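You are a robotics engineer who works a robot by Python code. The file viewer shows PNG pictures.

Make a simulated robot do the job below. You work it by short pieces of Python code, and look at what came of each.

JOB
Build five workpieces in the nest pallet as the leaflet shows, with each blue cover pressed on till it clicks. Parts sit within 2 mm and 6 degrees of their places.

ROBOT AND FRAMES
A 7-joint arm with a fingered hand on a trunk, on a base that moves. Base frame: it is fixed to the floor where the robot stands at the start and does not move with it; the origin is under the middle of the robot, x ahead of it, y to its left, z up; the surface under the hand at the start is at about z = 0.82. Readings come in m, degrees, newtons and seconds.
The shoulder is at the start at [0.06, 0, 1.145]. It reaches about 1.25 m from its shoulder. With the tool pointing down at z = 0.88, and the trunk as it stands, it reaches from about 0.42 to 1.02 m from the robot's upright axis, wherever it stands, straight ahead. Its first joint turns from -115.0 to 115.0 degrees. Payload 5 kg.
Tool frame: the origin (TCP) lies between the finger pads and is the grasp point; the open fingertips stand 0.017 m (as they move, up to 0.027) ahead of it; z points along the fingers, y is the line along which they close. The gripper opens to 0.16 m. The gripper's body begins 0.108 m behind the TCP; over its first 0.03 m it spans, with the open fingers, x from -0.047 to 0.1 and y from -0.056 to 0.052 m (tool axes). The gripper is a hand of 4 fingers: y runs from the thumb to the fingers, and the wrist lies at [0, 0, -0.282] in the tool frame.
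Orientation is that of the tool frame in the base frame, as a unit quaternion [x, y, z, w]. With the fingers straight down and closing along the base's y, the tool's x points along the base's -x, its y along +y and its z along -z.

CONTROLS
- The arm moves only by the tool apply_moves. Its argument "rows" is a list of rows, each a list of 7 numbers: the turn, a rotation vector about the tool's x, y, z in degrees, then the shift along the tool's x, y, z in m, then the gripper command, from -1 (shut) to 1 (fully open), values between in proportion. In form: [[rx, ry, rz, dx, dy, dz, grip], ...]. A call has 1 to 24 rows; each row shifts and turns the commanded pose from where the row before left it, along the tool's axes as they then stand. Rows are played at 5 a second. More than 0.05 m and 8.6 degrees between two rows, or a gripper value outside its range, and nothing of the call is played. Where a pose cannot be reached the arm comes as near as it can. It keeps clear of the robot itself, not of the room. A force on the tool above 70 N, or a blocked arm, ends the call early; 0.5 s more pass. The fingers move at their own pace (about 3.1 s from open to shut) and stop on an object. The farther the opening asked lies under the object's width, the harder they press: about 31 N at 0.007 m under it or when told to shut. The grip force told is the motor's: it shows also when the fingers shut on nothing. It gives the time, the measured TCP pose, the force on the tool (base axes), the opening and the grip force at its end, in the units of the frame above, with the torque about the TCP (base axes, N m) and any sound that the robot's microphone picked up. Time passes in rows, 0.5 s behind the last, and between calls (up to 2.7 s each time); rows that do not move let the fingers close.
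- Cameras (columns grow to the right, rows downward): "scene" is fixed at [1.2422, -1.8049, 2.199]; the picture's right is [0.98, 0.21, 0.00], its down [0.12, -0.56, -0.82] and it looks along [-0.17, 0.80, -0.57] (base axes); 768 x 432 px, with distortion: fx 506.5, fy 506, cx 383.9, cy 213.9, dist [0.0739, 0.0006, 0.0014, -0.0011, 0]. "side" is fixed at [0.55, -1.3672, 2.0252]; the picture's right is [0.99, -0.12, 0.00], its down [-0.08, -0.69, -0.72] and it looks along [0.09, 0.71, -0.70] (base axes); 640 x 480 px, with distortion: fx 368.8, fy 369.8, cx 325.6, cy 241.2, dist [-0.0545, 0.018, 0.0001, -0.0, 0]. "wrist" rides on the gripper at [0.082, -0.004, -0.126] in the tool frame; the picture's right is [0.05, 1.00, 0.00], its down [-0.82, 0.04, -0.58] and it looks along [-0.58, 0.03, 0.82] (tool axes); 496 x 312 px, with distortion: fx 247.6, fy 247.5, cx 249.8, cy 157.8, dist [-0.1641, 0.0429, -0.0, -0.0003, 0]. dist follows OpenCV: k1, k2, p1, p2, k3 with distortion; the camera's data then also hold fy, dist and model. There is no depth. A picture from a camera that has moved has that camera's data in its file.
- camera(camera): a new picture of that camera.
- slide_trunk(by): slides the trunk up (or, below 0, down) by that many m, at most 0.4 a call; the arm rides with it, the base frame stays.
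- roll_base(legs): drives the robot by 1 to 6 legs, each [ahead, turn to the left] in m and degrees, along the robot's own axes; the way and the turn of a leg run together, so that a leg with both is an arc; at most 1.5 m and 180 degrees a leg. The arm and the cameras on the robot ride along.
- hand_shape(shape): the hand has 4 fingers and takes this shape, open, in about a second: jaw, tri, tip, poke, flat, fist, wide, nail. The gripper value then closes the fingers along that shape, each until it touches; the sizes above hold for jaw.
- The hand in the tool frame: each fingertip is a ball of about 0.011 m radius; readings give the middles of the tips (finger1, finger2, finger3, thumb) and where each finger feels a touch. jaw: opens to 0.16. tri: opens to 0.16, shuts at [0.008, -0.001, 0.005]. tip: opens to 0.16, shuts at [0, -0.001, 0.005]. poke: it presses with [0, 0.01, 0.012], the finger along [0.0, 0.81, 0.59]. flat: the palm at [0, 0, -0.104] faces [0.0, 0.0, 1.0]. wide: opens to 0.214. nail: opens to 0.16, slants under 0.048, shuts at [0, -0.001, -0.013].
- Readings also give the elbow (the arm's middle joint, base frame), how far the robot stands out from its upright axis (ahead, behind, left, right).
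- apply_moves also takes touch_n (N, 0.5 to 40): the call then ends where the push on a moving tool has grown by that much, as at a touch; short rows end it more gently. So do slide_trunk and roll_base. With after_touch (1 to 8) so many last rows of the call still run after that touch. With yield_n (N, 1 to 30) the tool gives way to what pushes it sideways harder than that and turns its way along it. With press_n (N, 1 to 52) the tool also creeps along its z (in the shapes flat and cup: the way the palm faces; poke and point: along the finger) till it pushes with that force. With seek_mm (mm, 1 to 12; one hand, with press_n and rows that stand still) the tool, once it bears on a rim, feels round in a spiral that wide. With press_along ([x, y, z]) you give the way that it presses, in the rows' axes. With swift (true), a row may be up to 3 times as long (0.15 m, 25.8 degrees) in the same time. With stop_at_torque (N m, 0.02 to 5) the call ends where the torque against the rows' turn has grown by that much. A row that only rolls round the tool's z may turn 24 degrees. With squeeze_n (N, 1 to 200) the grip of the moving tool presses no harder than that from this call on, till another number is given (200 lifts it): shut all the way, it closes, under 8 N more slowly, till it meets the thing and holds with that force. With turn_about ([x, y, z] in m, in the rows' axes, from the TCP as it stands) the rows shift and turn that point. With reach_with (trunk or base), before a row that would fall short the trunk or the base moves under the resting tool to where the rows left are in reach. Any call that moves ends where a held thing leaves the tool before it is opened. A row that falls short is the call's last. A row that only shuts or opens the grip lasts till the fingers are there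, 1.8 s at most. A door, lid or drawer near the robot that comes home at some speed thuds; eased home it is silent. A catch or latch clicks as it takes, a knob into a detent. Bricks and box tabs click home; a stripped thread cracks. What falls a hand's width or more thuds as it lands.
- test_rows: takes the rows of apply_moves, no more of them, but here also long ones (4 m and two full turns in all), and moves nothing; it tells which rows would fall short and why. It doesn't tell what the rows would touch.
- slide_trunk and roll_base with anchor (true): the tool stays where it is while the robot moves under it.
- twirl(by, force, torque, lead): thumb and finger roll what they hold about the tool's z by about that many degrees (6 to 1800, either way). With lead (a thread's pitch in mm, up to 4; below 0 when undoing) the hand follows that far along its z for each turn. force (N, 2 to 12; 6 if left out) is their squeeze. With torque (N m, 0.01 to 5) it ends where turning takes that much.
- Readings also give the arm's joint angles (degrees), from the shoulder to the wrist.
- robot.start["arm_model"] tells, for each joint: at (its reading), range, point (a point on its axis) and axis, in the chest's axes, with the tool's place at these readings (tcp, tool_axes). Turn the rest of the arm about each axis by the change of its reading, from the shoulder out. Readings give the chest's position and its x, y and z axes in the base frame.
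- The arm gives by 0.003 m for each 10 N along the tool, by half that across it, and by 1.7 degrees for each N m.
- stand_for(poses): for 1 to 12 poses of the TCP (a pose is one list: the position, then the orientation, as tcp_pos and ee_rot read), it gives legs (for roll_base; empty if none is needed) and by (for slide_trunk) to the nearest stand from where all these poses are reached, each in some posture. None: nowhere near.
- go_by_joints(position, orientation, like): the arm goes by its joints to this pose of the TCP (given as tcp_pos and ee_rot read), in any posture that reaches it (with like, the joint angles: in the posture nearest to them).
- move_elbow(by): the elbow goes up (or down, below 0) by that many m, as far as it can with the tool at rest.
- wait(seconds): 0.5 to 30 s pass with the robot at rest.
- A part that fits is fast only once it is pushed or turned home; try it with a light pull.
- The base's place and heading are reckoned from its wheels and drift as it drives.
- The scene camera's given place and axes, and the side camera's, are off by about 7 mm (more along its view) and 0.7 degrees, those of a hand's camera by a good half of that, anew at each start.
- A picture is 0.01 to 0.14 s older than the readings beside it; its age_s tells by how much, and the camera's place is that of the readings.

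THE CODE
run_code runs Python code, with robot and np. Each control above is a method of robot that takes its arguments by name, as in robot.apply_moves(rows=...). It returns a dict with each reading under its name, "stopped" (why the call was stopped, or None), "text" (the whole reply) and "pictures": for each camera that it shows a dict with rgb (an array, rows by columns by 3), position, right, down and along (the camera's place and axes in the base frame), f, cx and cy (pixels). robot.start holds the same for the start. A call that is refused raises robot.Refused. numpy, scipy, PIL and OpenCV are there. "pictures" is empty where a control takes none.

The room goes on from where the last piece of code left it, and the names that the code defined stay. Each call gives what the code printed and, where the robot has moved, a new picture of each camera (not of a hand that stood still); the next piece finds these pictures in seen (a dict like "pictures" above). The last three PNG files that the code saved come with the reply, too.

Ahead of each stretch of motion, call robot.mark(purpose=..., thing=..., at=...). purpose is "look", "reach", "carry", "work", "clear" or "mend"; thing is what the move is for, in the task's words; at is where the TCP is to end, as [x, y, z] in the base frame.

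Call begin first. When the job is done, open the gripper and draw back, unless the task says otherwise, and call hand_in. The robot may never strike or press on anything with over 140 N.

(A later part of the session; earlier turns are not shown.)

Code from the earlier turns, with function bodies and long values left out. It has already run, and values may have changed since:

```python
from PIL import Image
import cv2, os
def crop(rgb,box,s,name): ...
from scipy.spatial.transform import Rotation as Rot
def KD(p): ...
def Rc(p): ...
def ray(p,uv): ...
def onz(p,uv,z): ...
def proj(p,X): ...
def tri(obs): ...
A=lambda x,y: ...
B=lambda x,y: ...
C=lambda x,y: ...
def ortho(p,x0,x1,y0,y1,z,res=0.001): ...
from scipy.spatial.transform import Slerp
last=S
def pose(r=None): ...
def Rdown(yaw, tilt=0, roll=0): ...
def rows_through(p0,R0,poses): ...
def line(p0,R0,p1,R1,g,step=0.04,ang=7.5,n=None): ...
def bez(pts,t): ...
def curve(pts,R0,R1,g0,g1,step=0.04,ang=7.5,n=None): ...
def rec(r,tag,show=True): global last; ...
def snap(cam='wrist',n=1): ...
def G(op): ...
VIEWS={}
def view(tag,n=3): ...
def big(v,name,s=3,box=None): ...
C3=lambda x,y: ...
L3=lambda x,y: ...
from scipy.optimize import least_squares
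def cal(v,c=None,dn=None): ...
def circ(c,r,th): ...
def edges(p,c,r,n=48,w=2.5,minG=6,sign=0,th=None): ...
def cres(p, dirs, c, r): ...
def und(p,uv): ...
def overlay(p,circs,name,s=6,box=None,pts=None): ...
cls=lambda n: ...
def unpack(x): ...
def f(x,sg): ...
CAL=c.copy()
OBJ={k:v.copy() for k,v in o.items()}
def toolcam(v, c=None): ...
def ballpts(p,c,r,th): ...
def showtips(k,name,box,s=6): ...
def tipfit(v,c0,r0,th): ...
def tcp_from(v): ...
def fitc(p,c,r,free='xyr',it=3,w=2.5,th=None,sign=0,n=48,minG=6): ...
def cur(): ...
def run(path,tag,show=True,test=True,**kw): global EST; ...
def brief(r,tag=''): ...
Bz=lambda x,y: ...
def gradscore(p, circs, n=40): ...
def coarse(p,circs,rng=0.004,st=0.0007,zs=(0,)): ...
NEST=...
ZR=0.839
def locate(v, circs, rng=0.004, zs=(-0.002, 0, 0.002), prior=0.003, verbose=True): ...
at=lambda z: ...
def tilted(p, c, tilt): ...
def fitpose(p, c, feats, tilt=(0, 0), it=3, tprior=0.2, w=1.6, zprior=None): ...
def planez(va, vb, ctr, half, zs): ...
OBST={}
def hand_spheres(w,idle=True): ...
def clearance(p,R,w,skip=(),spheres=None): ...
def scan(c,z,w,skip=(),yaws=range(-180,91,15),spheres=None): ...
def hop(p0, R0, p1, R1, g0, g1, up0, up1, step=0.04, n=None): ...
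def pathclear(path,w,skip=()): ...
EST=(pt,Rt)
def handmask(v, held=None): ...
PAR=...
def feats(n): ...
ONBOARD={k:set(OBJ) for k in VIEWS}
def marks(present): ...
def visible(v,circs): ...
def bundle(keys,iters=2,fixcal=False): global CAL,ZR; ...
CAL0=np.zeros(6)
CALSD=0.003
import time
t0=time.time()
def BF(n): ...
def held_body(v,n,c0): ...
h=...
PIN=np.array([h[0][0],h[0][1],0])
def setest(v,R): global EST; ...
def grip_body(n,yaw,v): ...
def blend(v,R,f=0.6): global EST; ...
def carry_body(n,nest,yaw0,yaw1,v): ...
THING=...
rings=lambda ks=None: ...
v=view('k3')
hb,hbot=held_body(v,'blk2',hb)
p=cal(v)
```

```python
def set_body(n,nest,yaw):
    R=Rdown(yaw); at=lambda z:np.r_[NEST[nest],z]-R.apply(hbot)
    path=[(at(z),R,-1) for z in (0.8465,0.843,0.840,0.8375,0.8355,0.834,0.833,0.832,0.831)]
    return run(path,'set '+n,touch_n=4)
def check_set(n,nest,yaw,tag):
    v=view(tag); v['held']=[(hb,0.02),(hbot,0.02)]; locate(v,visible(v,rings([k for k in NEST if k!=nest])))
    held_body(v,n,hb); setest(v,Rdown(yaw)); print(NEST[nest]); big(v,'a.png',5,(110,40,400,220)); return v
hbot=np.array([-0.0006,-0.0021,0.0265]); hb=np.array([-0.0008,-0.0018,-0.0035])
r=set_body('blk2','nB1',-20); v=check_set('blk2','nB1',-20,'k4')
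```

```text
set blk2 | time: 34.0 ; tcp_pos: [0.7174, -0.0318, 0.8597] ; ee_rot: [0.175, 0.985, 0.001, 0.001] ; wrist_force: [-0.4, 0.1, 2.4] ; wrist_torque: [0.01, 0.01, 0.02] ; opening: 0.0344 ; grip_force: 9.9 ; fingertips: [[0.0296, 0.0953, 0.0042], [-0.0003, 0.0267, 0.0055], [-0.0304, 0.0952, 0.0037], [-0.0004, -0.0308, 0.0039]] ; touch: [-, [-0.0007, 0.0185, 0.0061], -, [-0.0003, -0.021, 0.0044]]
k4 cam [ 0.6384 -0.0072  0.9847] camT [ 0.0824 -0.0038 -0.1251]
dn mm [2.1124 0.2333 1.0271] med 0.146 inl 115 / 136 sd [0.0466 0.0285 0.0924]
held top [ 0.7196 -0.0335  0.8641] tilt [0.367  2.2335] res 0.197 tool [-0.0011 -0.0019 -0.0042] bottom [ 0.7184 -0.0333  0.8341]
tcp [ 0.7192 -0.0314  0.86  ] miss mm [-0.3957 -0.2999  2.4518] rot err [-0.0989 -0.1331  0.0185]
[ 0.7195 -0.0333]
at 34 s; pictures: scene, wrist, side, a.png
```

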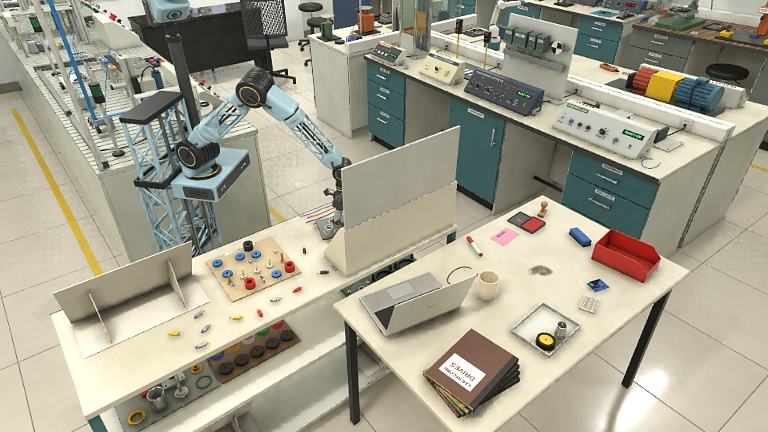

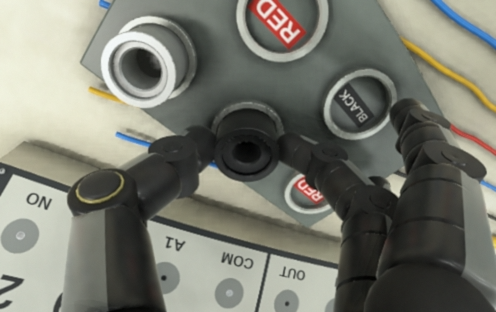

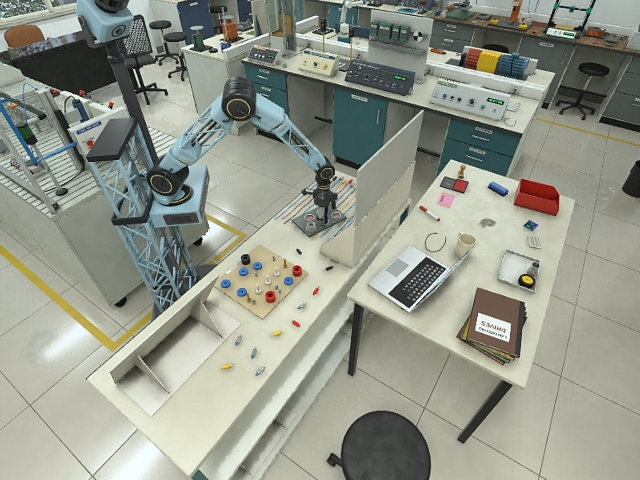

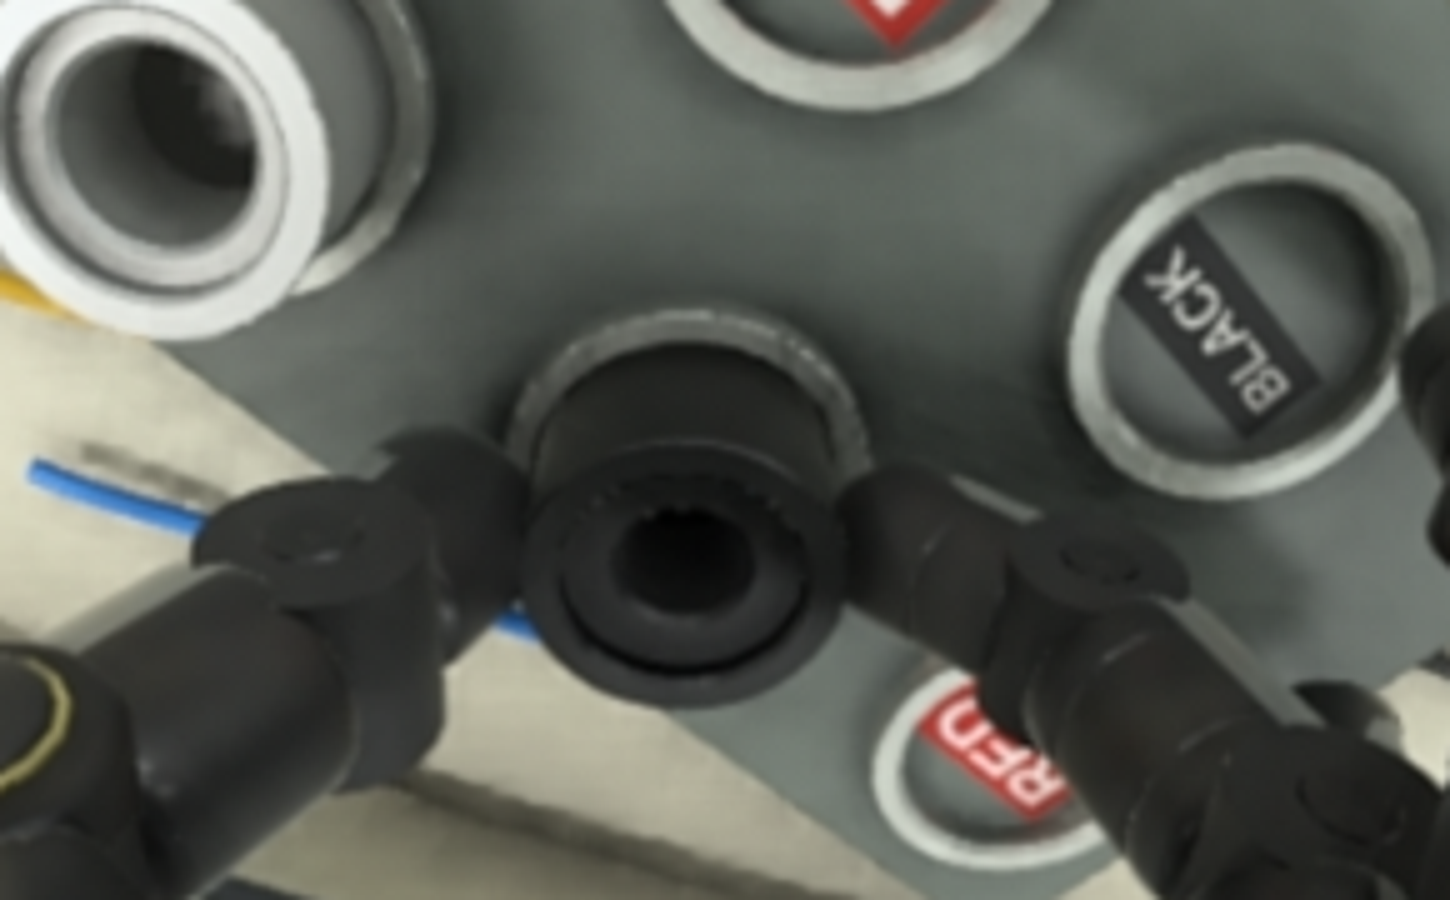

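```python
def leave_to(thing_prev,n,yaw0,yaw1,zpre,op_rel,op_next,rise=0.03,up0=0.07,up1=0.06,zgrip=0.854,pin=None,xy=None):
    global EST
    pt=EST[0].copy()
    if not last['stopped'] and 'goal' in last: pt[2]=min(pt[2],last['goal'][0][2])
    R0=EST[1]; EST=(pt,R0); R=Rdown(yaw1); pin=PIN if pin is None else pin
    p=np.r_[OBJ[n] if xy is None else xy,zpre]-R.apply(pin); g=G(op_rel); up=pt+[0,0,rise]
    robot.mark(purpose='clear',thing=thing_prev,at=list(map(float,up)))
    path1=[(pt,R0,g),(pt+[0,0,0.012],R0,g),(up,R0,g)]
    path2=hop(up,R0,p,R,g,G(op_next),up0,up1)
    print(len(path2),pathclear(path2,op_next,tuple(NEST)))
    rows=rows_through(pt,R0,path1+path2); t=robot.test_rows(rows=rows)
    if 'every row is in reach' not in t['text']: print(t['text']); raise RuntimeError
    run(path1,'release',test=False)
    robot.mark(purpose='reach',thing=THING[n],at=[*map(float,p[:2]),zgrip])
    return run(path2,'above '+n,test=False)
OBST['blk2']=[(NEST['nB1'],0.020,0.864)]
LEFT=set(ONBOARD['k2'])
def board_view(tag):
    v=view(tag); ONBOARD[tag]=set(LEFT); locate(v,visible(v,marks(LEFT))); return v
r=leave_to('black body','red1',-20,3,0.895,0.052,0.054)
v=board_view('r1'); print(fitc(cal(v),[*OBJ['red1'],PAR['z_body']],PAR['r_body'],free='xy')[:4],OBJ['red1']); big(v,'a.png')
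```

```text
10 ['35', '48', '55', '59', '60', '53', '71', '55', '44', '25']
release | time: 36.1 ; tcp_pos: [0.717, -0.0327, 0.8882] ; ee_rot: [0.175, 0.985, 0.0, 0.001] ; wrist_force: [0.5, 0.2, -0.3] ; wrist_torque: [-0.03, 0.04, -0.02] ; opening: 0.0514 ; grip_force: 0.0 ; fingertips: [[0.03, 0.1245, -0.0145], [0.0, 0.0363, 0.0068], [-0.0306, 0.124, -0.014], [0.0004, -0.0395, 0.0034]]
above red1 | time: 38.7 ; tcp_pos: [0.565, -0.3369, 0.8945] ; ee_rot: [-0.024, 1.0, 0.002, 0.003] ; wrist_force: [-0.9, 0.8, -0.1] ; wrist_torque: [-0.03, -0.01, 0.01] ; opening: 0.0522 ; grip_force: 0.1 ; fingertips: [[0.0306, 0.1249, -0.0154], [0.0, 0.0363, 0.0068], [-0.0309, 0.1251, -0.0148], [0.0004, -0.0395, 0.0034]]
r1 cam [ 0.4826 -0.345   1.0191] camT [ 0.0819 -0.0037 -0.1251]
dn mm [-0.0627 -0.1047 -0.0897] med 0.159 inl 201 / 233 sd [0.0708 0.0271 0.1425]
(array([ 0.5659, -0.3386,  0.8583]), 0.019871412173248358, 0.16946257314924973, 47) [ 0.566  -0.3385]
at 39 s; pictures: scene, wrist, side, a.png
```

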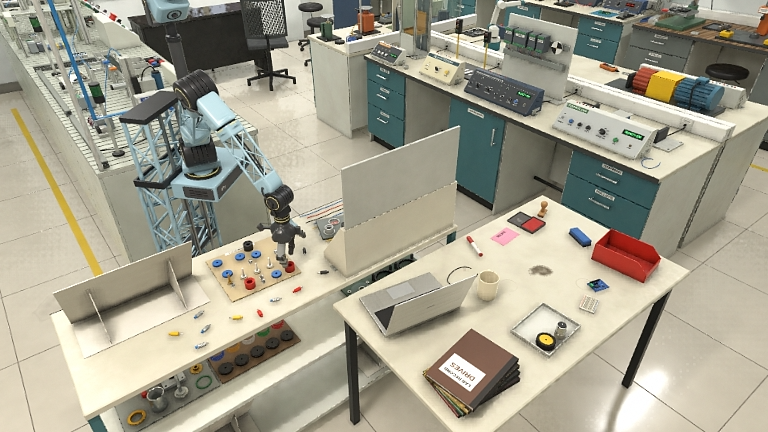

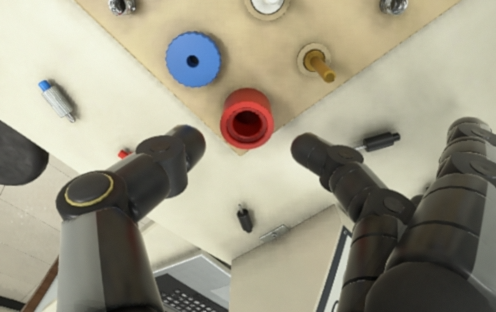

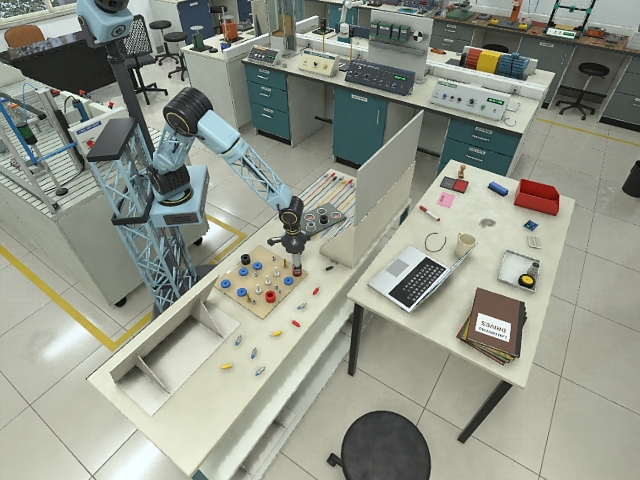

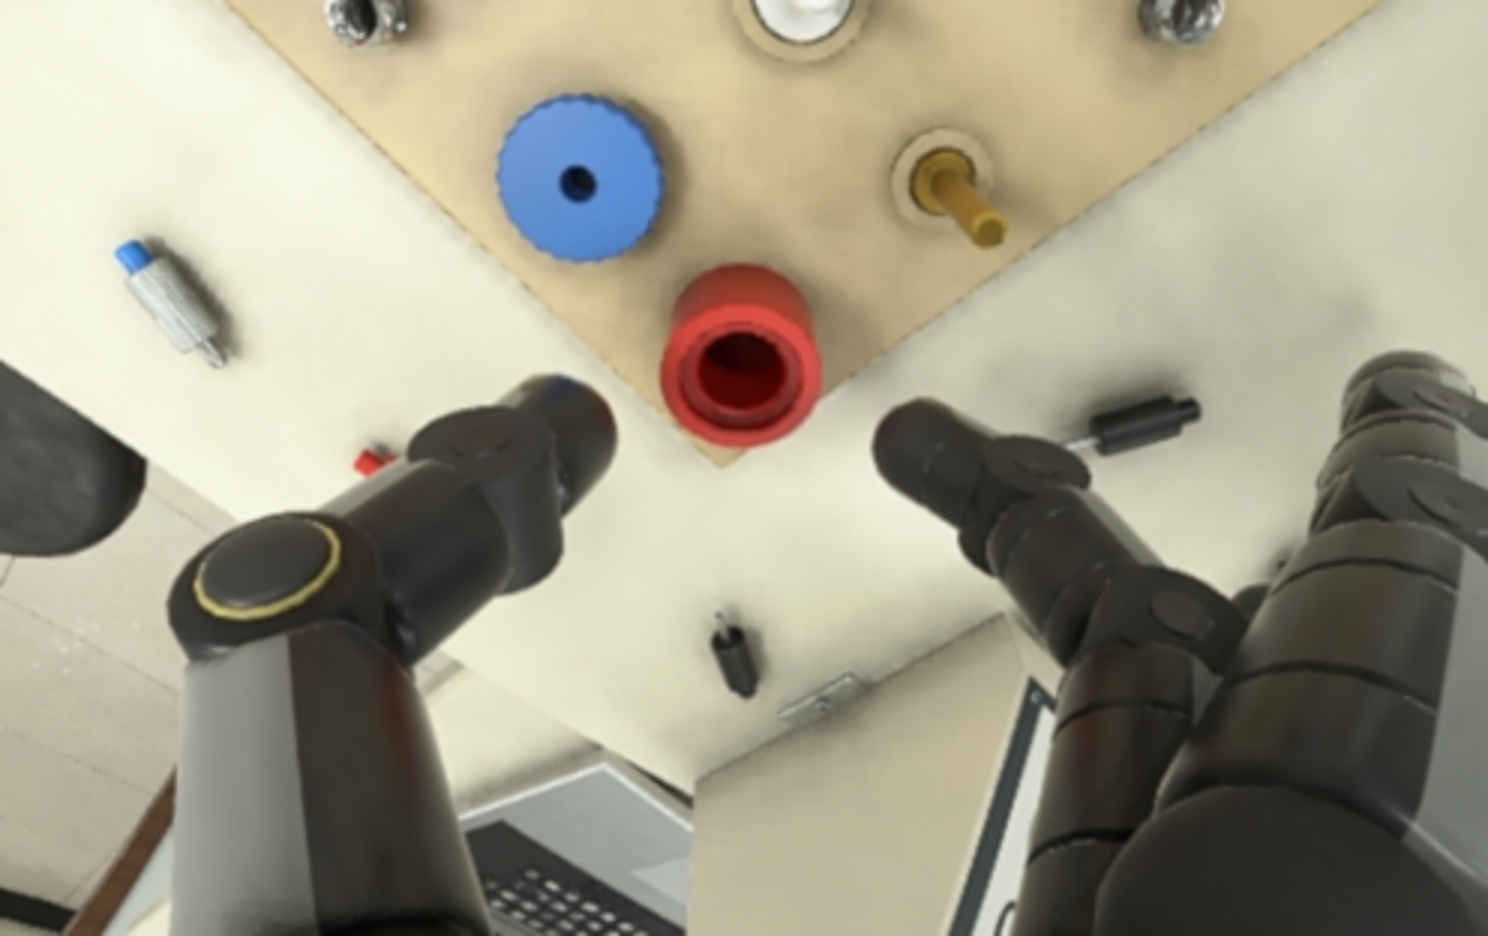

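```python
def hop(p0,R0,p1,R1,g0,g1,up0,up1,step=0.04,n=None,bend=(0,0,0)):
    pts=[p0,p0+[0,0,up0],p1+[0,0,up1],p1]
    if np.any(bend): pts=[p0,p0+[0,0,up0],(pts[1]+pts[2])/2+np.array(bend),p1+[0,0,up1],p1]
    return curve(pts,R0,R1,g0,g1,step=step,n=n)
def carry_body(n,nest,yaw0,yaw1,v,bend=(0,0,0)):
    blend(v,Rdown(yaw0)); p0,R0=EST; R=Rdown(yaw1)
    p=np.r_[NEST[nest],ZR+0.010]-R.apply(hbot)
    a=p0+[0,0,0.012]; b=p0+[0,0,0.04]; e=p+[0,0,0.022]
    path=[(a,R0,-1),(b,R0,-1)]+hop(b,R0,e,R,-1,-1,0.065,0.06,bend=bend)+[(p+[0,0,0.007],R,-1),(p,R,-1)]
    cl=pathclear(path,0.04,(n,*NEST))
    print(len(path),[f'{q[2]-hbot[2]:.3f}' for q,Q,g in path],cl); assert min(map(float,cl[1:]))>12
    robot.mark(purpose='carry',thing=THING[n],at=list(map(float,p-[0,0,0.016])))
    return run(path,'carry '+n)
def hover_body(n,nest,yaw,tag):
    global hb,hbot
    v=view(tag); v['held']=[(hb,0.02),(hbot,0.02)]; locate(v,visible(v,rings()))
    a,b=held_body(v,n,hb); hb=(hb+a)/2; hbot=hb+((hbot-hb)+(b-a))/2*0.5+np.array([0,0,0.015]); setest(v,Rdown(yaw)); print(NEST[nest],hb,hbot)
    p=cal(v); overlay(p,[([*NEST[k],ZR],r) for k in NEST for r in (0.025,)],'a.png',4,(80,0,440,260)); return v
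r=grip_body('red1',3,VIEWS['r1']); LEFT.discard('red1')
v=board_view('r2'); hb,hbot=held_body(v,'red1',PIN+[0,0,-0.004]); setest(v,Rdown(3))
assert r['opening']>0.03
r=carry_body('red1','nR1',3,0,v,bend=(-0.10,0.06,0))
v=hover_body('red1','nR1',0,'r3')
```

```text
tcp [ 0.5647 -0.3366  0.8934] miss mm [-0.689   0.1211 -1.6422] rot err [ 0.1293 -0.2298 -0.0624]
grip red1 | time: 41.1 ; tcp_pos: [0.563, -0.3374, 0.8556] ; ee_rot: [-0.024, 1.0, -0.001, 0.001] ; wrist_force: [-0.2, 0.2, -0.7] ; wrist_torque: [-0.03, 0.0, -0.01] ; opening: 0.0352 ; grip_force: 10.2 ; fingertips: [[0.0299, 0.1096, -0.0039], [-0.0003, 0.0269, 0.0064], [-0.0296, 0.1097, -0.0038], [-0.0001, -0.0302, 0.0038]] ; touch: [-, [-0.0012, 0.0191, 0.0061], -, [-0.0005, -0.021, 0.0044]]
r2 cam [ 0.4828 -0.3445  0.983 ] camT [ 0.0802 -0.0035 -0.1275]
dn mm [ 0.7041 -0.9261 -3.248 ] med 0.217 inl 82 / 106 sd [0.111  0.1001 0.3539]
held top [ 0.5674 -0.3392  0.8557] tilt [ 0.0605 -0.128 ] res 0.093 tool [-0.0016 -0.0019 -0.0017] bottom [ 0.5675 -0.3391  0.8257]
tcp [ 0.5657 -0.3373  0.8541] miss mm [ 0.2774 -0.6007 -0.2216] rot err [ 0.0668 -0.2177 -0.2464]
16 ['0.838', '0.866', '0.894', '0.908', '0.915', '0.920', '0.922', '0.923', '0.923', '0.921', '0.917', '0.911', '0.899', '0.872', '0.857', '0.850'] ['17', '35', '51', '69', '80', '74', '71', '72', '71', '70', '65', '59', '51', '41', '35', '33']
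carry red1 | time: 44.7 ; tcp_pos: [0.7814, 0.0062, 0.8787] ; ee_rot: [0.001, 1.0, 0.003, 0.001] ; wrist_force: [0.0, 0.4, -0.3] ; wrist_torque: [-0.04, 0.0, 0.01] ; opening: 0.0352 ; grip_force: 9.6 ; fingertips: [[0.0303, 0.0957, 0.0039], [-0.0003, 0.0269, 0.0064], [-0.0307, 0.0956, 0.0039], [-0.0001, -0.0302, 0.0038]] ; touch: [-, [-0.0015, 0.0183, 0.0068], -, [-0.0007, -0.0205, 0.0041]]
r3 cam [0.7009 0.0015 1.0055] camT [ 0.0802 -0.0041 -0.127 ]
dn mm [-0.078   0.3715 -0.0336] med 0.094 inl 91 / 108 sd [0.0415 0.0352 0.1247]
held top [0.7849 0.0045 0.8816] tilt [-0.4398 -0.0742] res 0.121 tool [-0.0018 -0.0019 -0.0019] bottom [0.785  0.0043 0.8516]
tcp [0.7832 0.0064 0.8797] miss mm [-0.6757  0.3346  1.5617] rot err [ 0.2734 -0.1591 -0.0628]
[0.7854 0.0042] [-0.0017 -0.0019 -0.0018] [-0.0017 -0.002   0.0282]
at 45 s; pictures: scene, wrist, side, a.png
```

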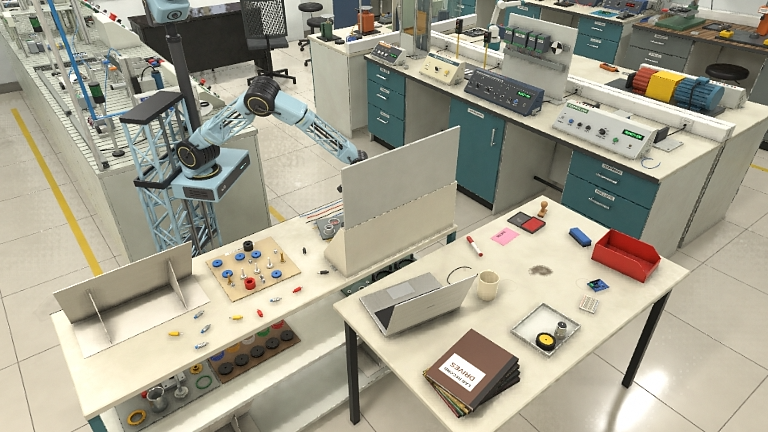

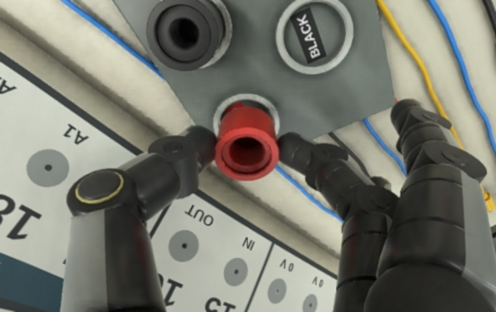

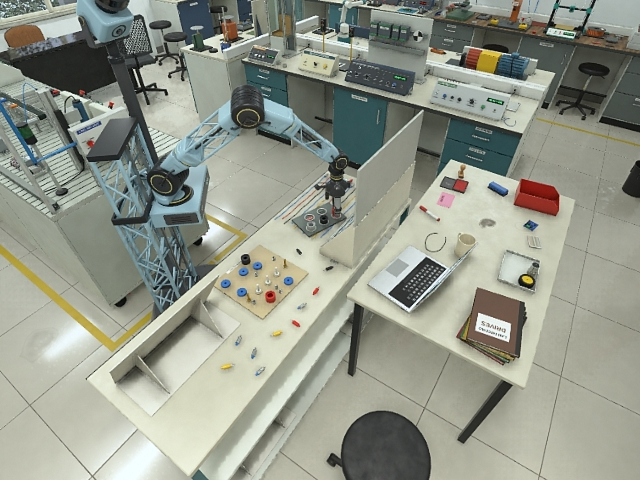

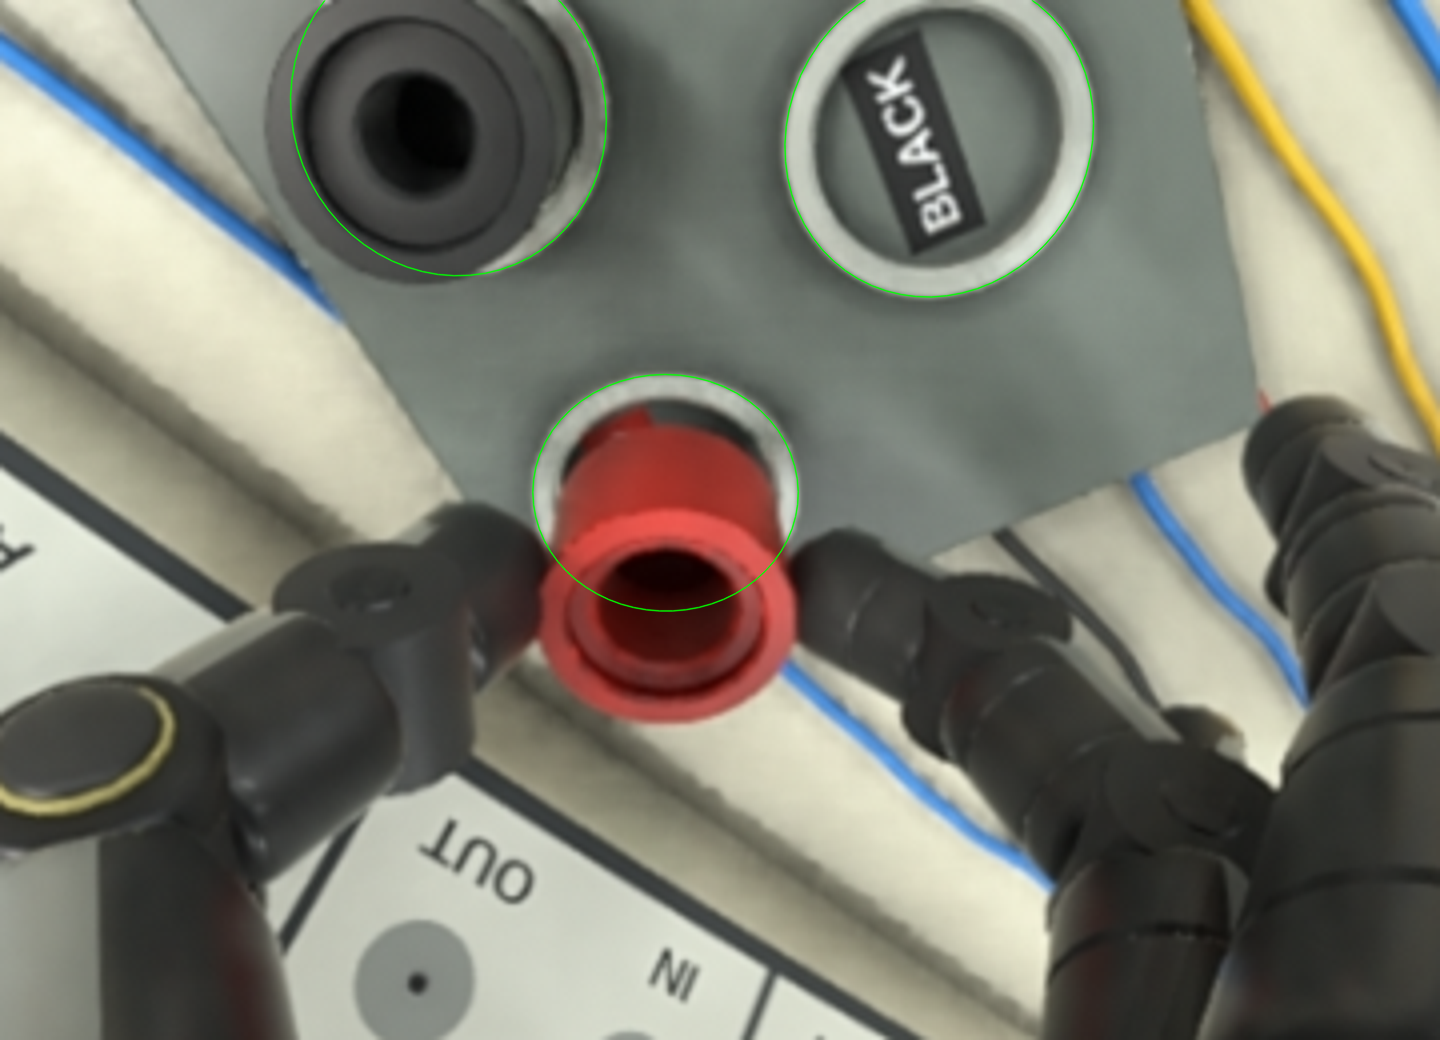

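```python
hb=np.array([-0.0013,-0.0019,-0.0025]); hbot=hb+[0,-0.0001,0.030]
r=set_body('red1','nR1',0); v=check_set('red1','nR1',0,'r4')
```

```text
set red1 | time: 46.8 ; tcp_pos: [0.7838, 0.0071, 0.8616] ; ee_rot: [0.002, 1.0, 0.002, 0.002] ; wrist_force: [-0.1, -1.2, 3.4] ; wrist_torque: [-0.03, 0.02, 0.01] ; opening: 0.0353 ; grip_force: 10.3 ; fingertips: [[0.0303, 0.0957, 0.0039], [-0.0003, 0.0269, 0.0064], [-0.0307, 0.0956, 0.0039], [-0.0001, -0.0302, 0.0038]] ; touch: [-, [-0.0009, 0.0185, 0.0057], -, [-0.001, -0.0202, 0.0043]]
r4 cam [0.7024 0.0016 0.987 ] camT [ 0.0809 -0.0053 -0.1257]
dn mm [-0.8872  0.1933 -0.0492] med 0.102 inl 58 / 66 sd [0.045  0.0505 0.1436]
held top [0.7862 0.0047 0.8632] tilt [-0.3235 -0.5925] res 0.125 tool [-0.002  -0.0017 -0.0019] bottom [0.7865 0.0046 0.8332]
tcp [0.7841 0.0065 0.8614] miss mm [-0.0189  0.3217  2.8774] rot err [ 0.3011 -0.281   0.0182]
[0.7854 0.0042]
at 47 s; pictures: scene, wrist, side, a.png
```

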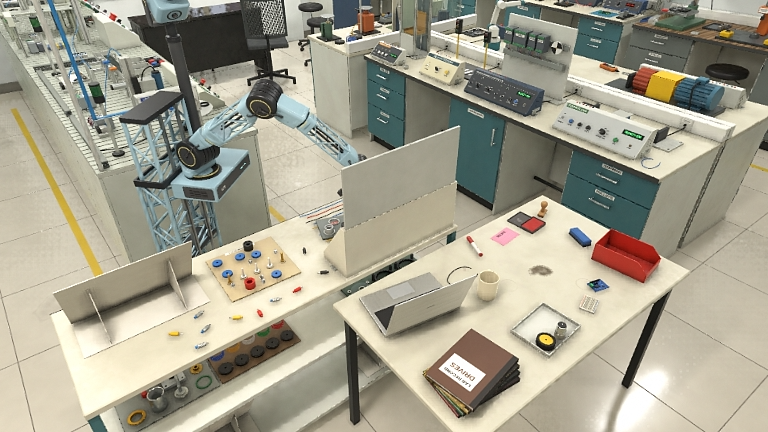

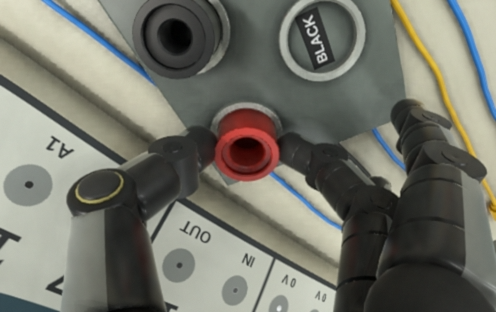

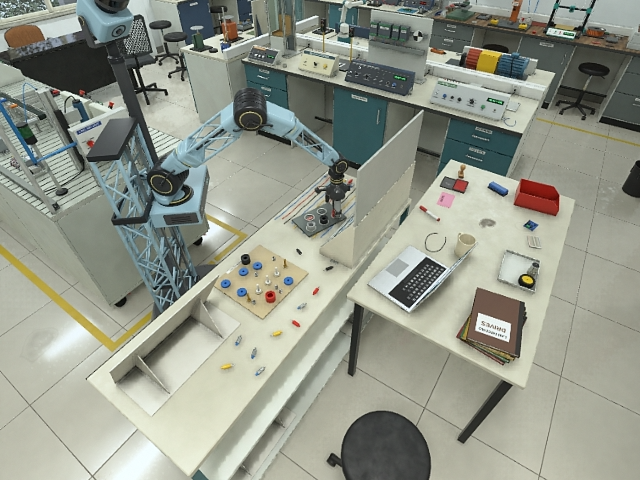

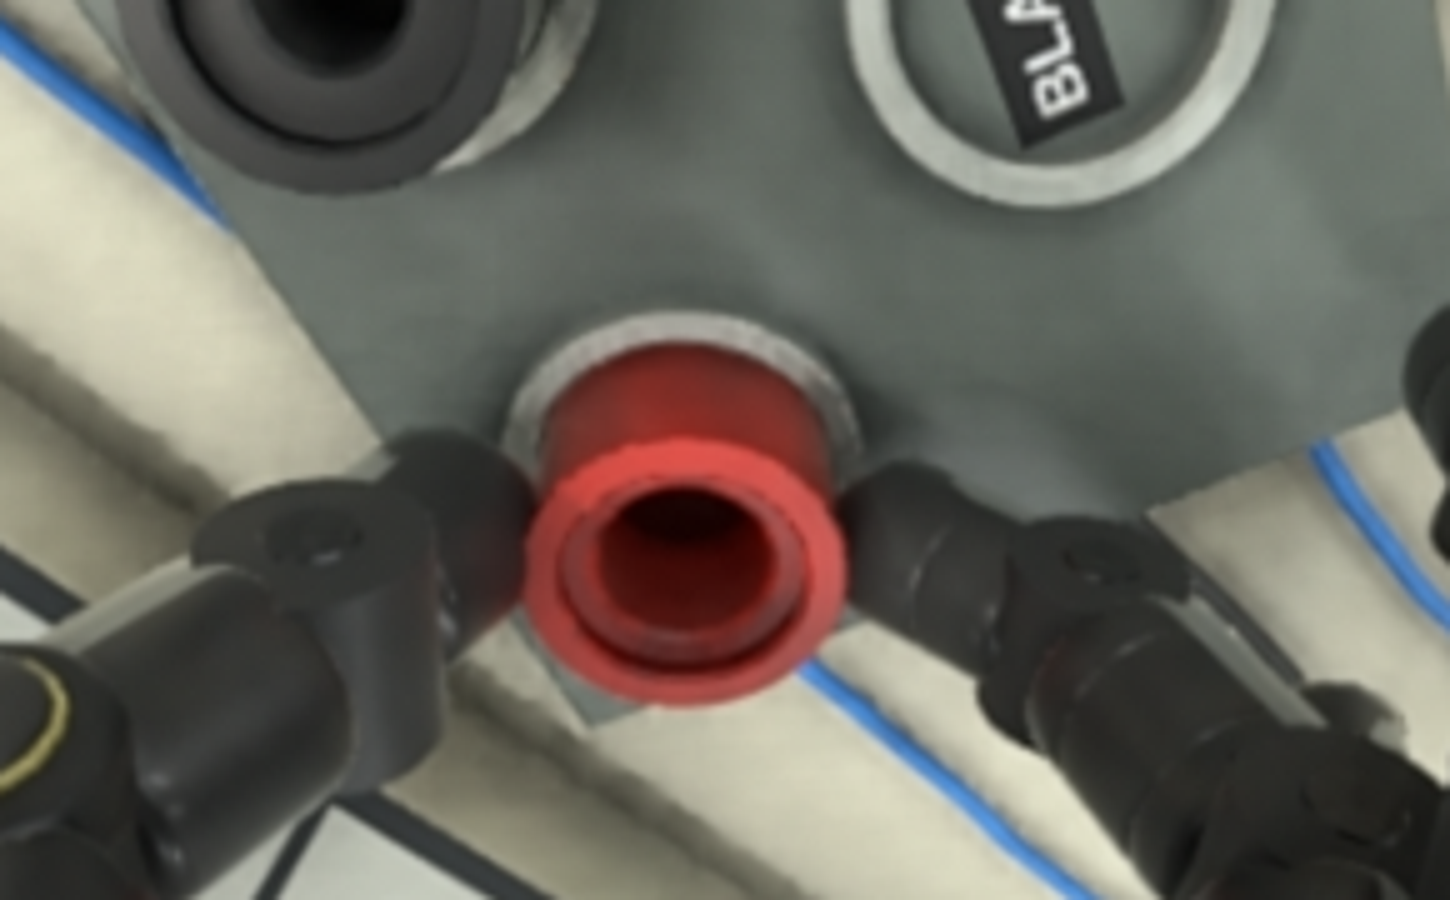

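```python
def retime(path,R0,R1,a,b):
    n=len(path); sl=Slerp([0,1],Rot.concatenate([R0,R1]))
    return [(q,sl(float(np.clip(((i+1)/n-a)/(b-a),0,1))),g) for i,(q,Q,g) in enumerate(path)]
def leave_to(thing_prev,n,yaw0,yaw1,zpre,op_rel,op_next,rise=0.03,up0=0.07,up1=0.06,zgrip=0.854,pin=None,xy=None,bend=(0,0,0),rt=(0,1),mincl=12,dry=False,skip=()):
    global EST
    pt=EST[0].copy()
    if not last['stopped'] and 'goal' in last: pt[2]=min(pt[2],last['goal'][0][2])
    R0=EST[1]; R=Rdown(yaw1); pin=PIN if pin is None else pin
    p=np.r_[OBJ[n] if xy is None else xy,zpre]-R.apply(pin); g=G(op_rel); up=pt+[0,0,rise]
    path1=[(pt,R0,g),(pt+[0,0,min(0.012,rise/2)],R0,g),(up,R0,g)]
    path2=hop(up,R0,p,R,g,G(op_next),up0,up1,bend=bend)
    nn=max(len(path2),int(np.ceil(np.degrees((R0.inv()*R).magnitude())/8.2/(rt[1]-rt[0]))))
    path2=retime(hop(up,R0,p,R,g,G(op_next),up0,up1,bend=bend,n=nn),R0,R,*rt)
    cl=pathclear(path2,op_next,(*NEST,*skip)); print(len(path2),cl); assert min(map(float,cl))>mincl
    rows=rows_through(pt,R0,path1+path2); t=robot.test_rows(rows=rows)
    if 'every row is in reach' not in t['text']: print(t['text']); raise RuntimeError
    if dry: return
    EST=(pt,R0)
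    robot.mark(purpose='clear',thing=thing_prev,at=list(map(float,up)))
    run(path1,'release',test=False)
    robot.mark(purpose='reach',thing=THING[n],at=[*map(float,p[:2]),zgrip])
    return run(path2,'above '+n,test=False)
OBST['red1']=[(NEST['nR1'],0.020,0.864)]
print(scan(OBJ['red2'],0.854,0.054,('red2',),range(-110,-70,5)))
blend(VIEWS['r4'],Rdown(0))
r=leave_to('red body','red2',0,-95,0.895,0.052,0.054,bend=(-0.12,0.08,0),rt=(0.15,1))
v=board_view('r5'); print(fitc(cal(v),[*OBJ['red2'],PAR['z_body']],PAR['r_body'],free='xy')[:4],OBJ['red2']); big(v,'a.png')
```

```text
-110:7 -105:11 -100:13 -95:11 -90:8 -85:7 -80:5cov5 -75:-1cov5
16 ['38', '50', '56', '63', '65', '68', '69', '76', '65', '59', '56', '54', '47', '44', '33', '25']
release | time: 48.9 ; tcp_pos: [0.7843, 0.0081, 0.8883] ; ee_rot: [0.0, 1.0, 0.002, -0.001] ; wrist_force: [0.4, 0.3, 0.0] ; wrist_torque: [0.03, 0.0, -0.02] ; opening: 0.0521 ; grip_force: 0.1 ; fingertips: [[0.0298, 0.1246, -0.0153], [0.0001, 0.0359, 0.0057], [-0.0302, 0.1244, -0.0155], [0.0004, -0.0392, 0.0041]]
above red2 | time: 52.7 ; tcp_pos: [0.4505, -0.4584, 0.8986] ; ee_rot: [0.738, 0.675, -0.002, -0.003] ; wrist_force: [0.2, 0.0, 1.0] ; wrist_torque: [-0.02, 0.0, 0.0] ; opening: 0.0531 ; grip_force: 0.0 ; fingertips: [[0.0298, 0.1246, -0.0153], [-0.0004, 0.0374, 0.0053], [-0.0302, 0.1244, -0.0155], [0.0004, -0.0392, 0.0041]]
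r5 cam [ 0.457  -0.3775  1.0238] camT [ 0.0813 -0.0016 -0.1251]
dn mm [ 0.0258 -0.8445 -0.7651] med 0.187 inl 225 / 294 sd [0.0331 0.0304 0.0583]
(array([ 0.4505, -0.4607,  0.8583]), 0.019871412173248358, 0.21797003997298697, 47) [ 0.4505 -0.4606]
at 53 s; pictures: scene, wrist, side, a.png
```

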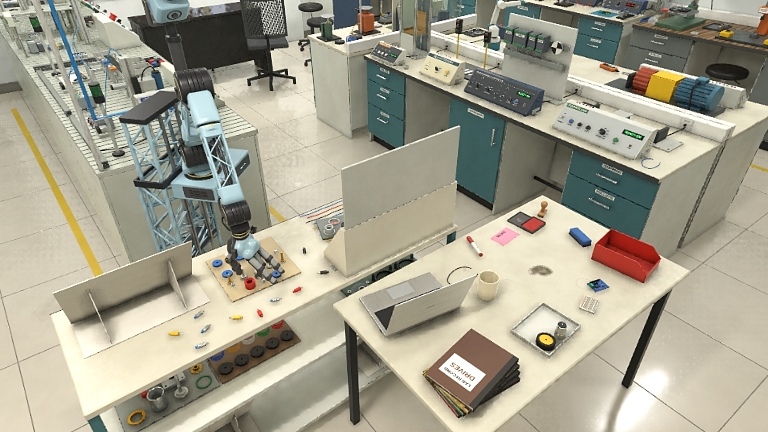

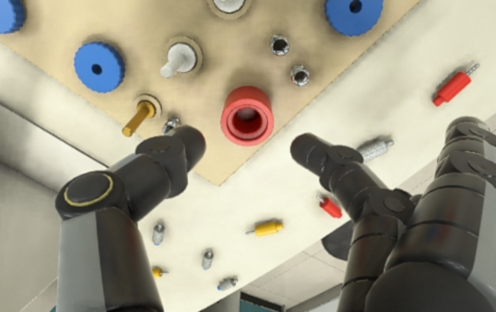

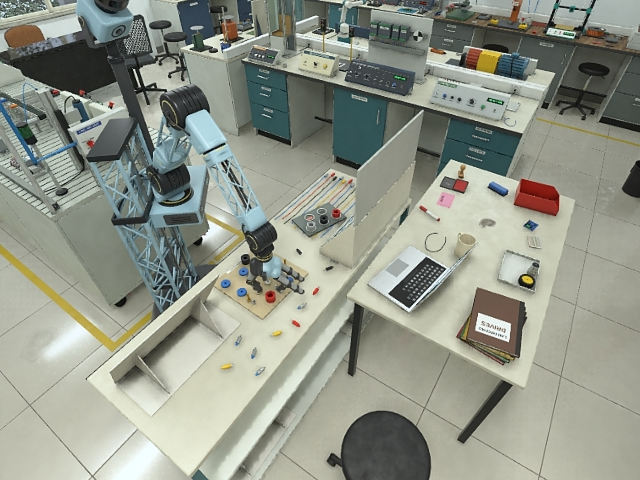

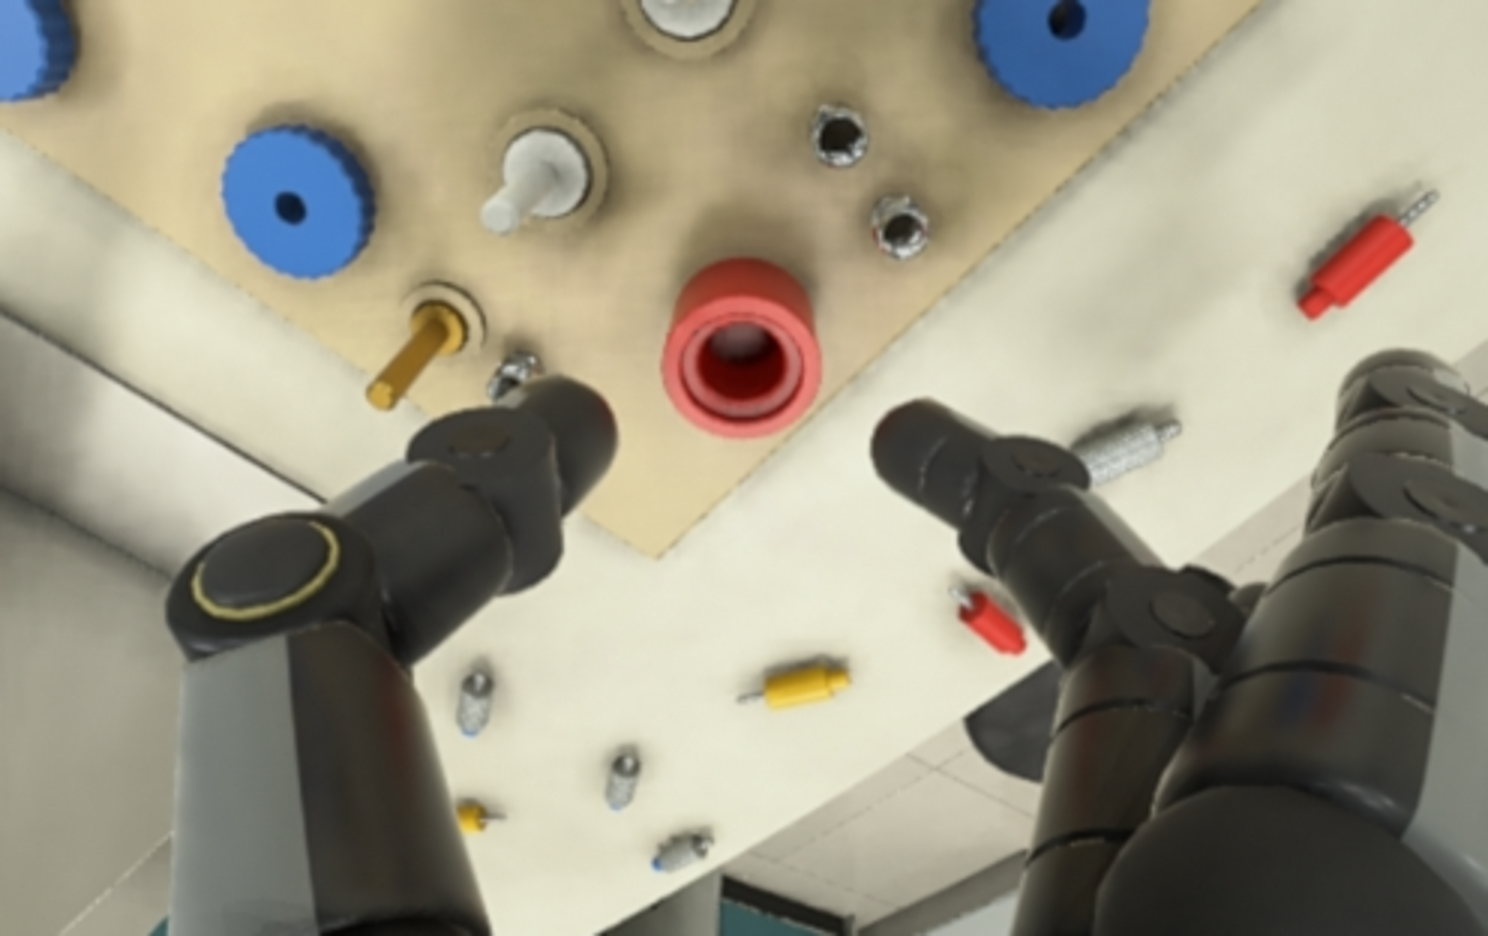

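```python
p=cal(VIEWS['r5'])
pl=list(onz(p,[C3(1125,450),C3(1360,262),C3(990,622),C3(800,686),C3(476,705),C3(623,780)],0.831)[:,:2])+list(onz(cal(VIEWS['r1']),[C3(1140,425),C3(735,660)],0.831)[:,:2])
print(np.array(pl))
for i,c in enumerate(pl): OBST[f'plug{i}']=[(c,0.018,0.838)]
def grip_body(n,yaw,v,dz=0):
    R=Rdown(yaw); pt,Rt=setest(v,R)
    p=np.r_[OBJ[n],PAR['z_body']-0.004+dz]-R.apply(PIN)
    path=curve([pt,[p[0],p[1],0.885],p],R,R,G(0.054),G(0.052),n=3)+[(p,R,-1)]
    return run(path,'grip '+n,squeeze_n=10)
r=grip_body('red2',-95,VIEWS['r5'],0.001); LEFT.discard('red2')
v=board_view('r6'); hb,hbot=held_body(v,'red2',PIN+[0,0,-0.003]); setest(v,Rdown(-95))
assert r['opening']>0.03
print(scan(NEST['nR2'],0.861,0.052,tuple(NEST),range(-60,-20,5)))
r=carry_body('red2','nR2',-95,-45,v,bend=(-0.05,0.03,0))
v=hover_body('red2','nR2',-45,'r7')
```

```text
[[ 0.5722 -0.505 ]
 [ 0.6317 -0.4406]
 [ 0.5395 -0.5818]
 [ 0.4678 -0.6156]
 [ 0.3303 -0.6276]
 [ 0.3861 -0.6834]
 [ 0.5814 -0.2119]
 [ 0.7    -0.3272]]
tcp [ 0.4528 -0.4603  0.897 ] miss mm [ 0.4578 -0.0788  2.0382] rot err [ 0.0157  0.4    -0.1429]
grip red2 | time: 55.4 ; tcp_pos: [0.4511, -0.4586, 0.8559] ; ee_rot: [0.738, 0.675, -0.003, -0.002] ; wrist_force: [0.0, 0.6, 1.0] ; wrist_torque: [0.03, 0.03, 0.03] ; opening: 0.0357 ; grip_force: 10.2 ; fingertips: [[0.0301, 0.1085, -0.0023], [0.0002, 0.0273, 0.0063], [-0.0299, 0.108, -0.0016], [0.0005, -0.0308, 0.0043]] ; touch: [-, [-0.0001, 0.0188, 0.0062], -, [0.0, -0.0213, 0.0039]]
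r6 cam [ 0.4552 -0.3757  0.9812] camT [ 0.0827 -0.0042 -0.1254]
dn mm [ 0.9248 -1.6038 -0.8886] med 0.212 inl 144 / 200 sd [0.0315 0.0331 0.0472]
held top [ 0.4503 -0.4606  0.8584] tilt [0.0455 0.3234] res 0.134 tool [-0.0011 -0.0017 -0.0038] bottom [ 0.4501 -0.4606  0.8284]
tcp [ 0.452  -0.4596  0.8545] miss mm [-0.2898  0.6253 -0.7651] rot err [-0.1319  0.4529  0.0448]
-60:8 -55:18 -50:27 -45:23 -40:19 -35:15 -30:11 -25:8
18 ['0.840', '0.868', '0.896', '0.908', '0.915', '0.920', '0.923', '0.924', '0.925', '0.924', '0.923', '0.920', '0.916', '0.910', '0.898', '0.872', '0.857', '0.850'] ['16', '28', '36', '48', '51', '59', '60', '60', '75', '78', '69', '67', '63', '56', '52', '37', '30', '28']
carry red2 | time: 59.5 ; tcp_pos: [0.6518, 0.0088, 0.8778] ; ee_rot: [0.382, 0.924, 0.001, -0.001] ; wrist_force: [-0.6, 0.0, -0.4] ; wrist_torque: [0.0, 0.02, 0.0] ; opening: 0.0357 ; grip_force: 10.5 ; fingertips: [[0.0292, 0.0946, 0.0038], [0.0002, 0.0273, 0.0063], [-0.0303, 0.0954, 0.0047], [0.0005, -0.0308, 0.0043]] ; touch: [-, [-0.0007, 0.0187, 0.0058], -, [-0.0005, -0.0215, 0.0036]]
r7 cam [0.5906 0.0645 1.0039] camT [ 0.083  -0.0036 -0.1259]
dn mm [ 2.4782 -1.603  -0.1313] med 0.166 inl 88 / 106 sd [0.072  0.0651 0.1153]
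held top [0.6535 0.006  0.8808] tilt [-0.4122 -0.1891] res 0.142 tool [-0.0015 -0.0016 -0.0034] bottom [0.6536 0.0058 0.8508]
tcp [0.6536 0.0082 0.8774] miss mm [ 0.3298 -0.7831  1.4066] rot err [0.1948 0.1671 0.0655]
[0.6528 0.0072] [-0.0013 -0.0017 -0.0036] [-0.0013 -0.0017  0.0263]
at 60 s; pictures: scene, wrist, side, a.png
```

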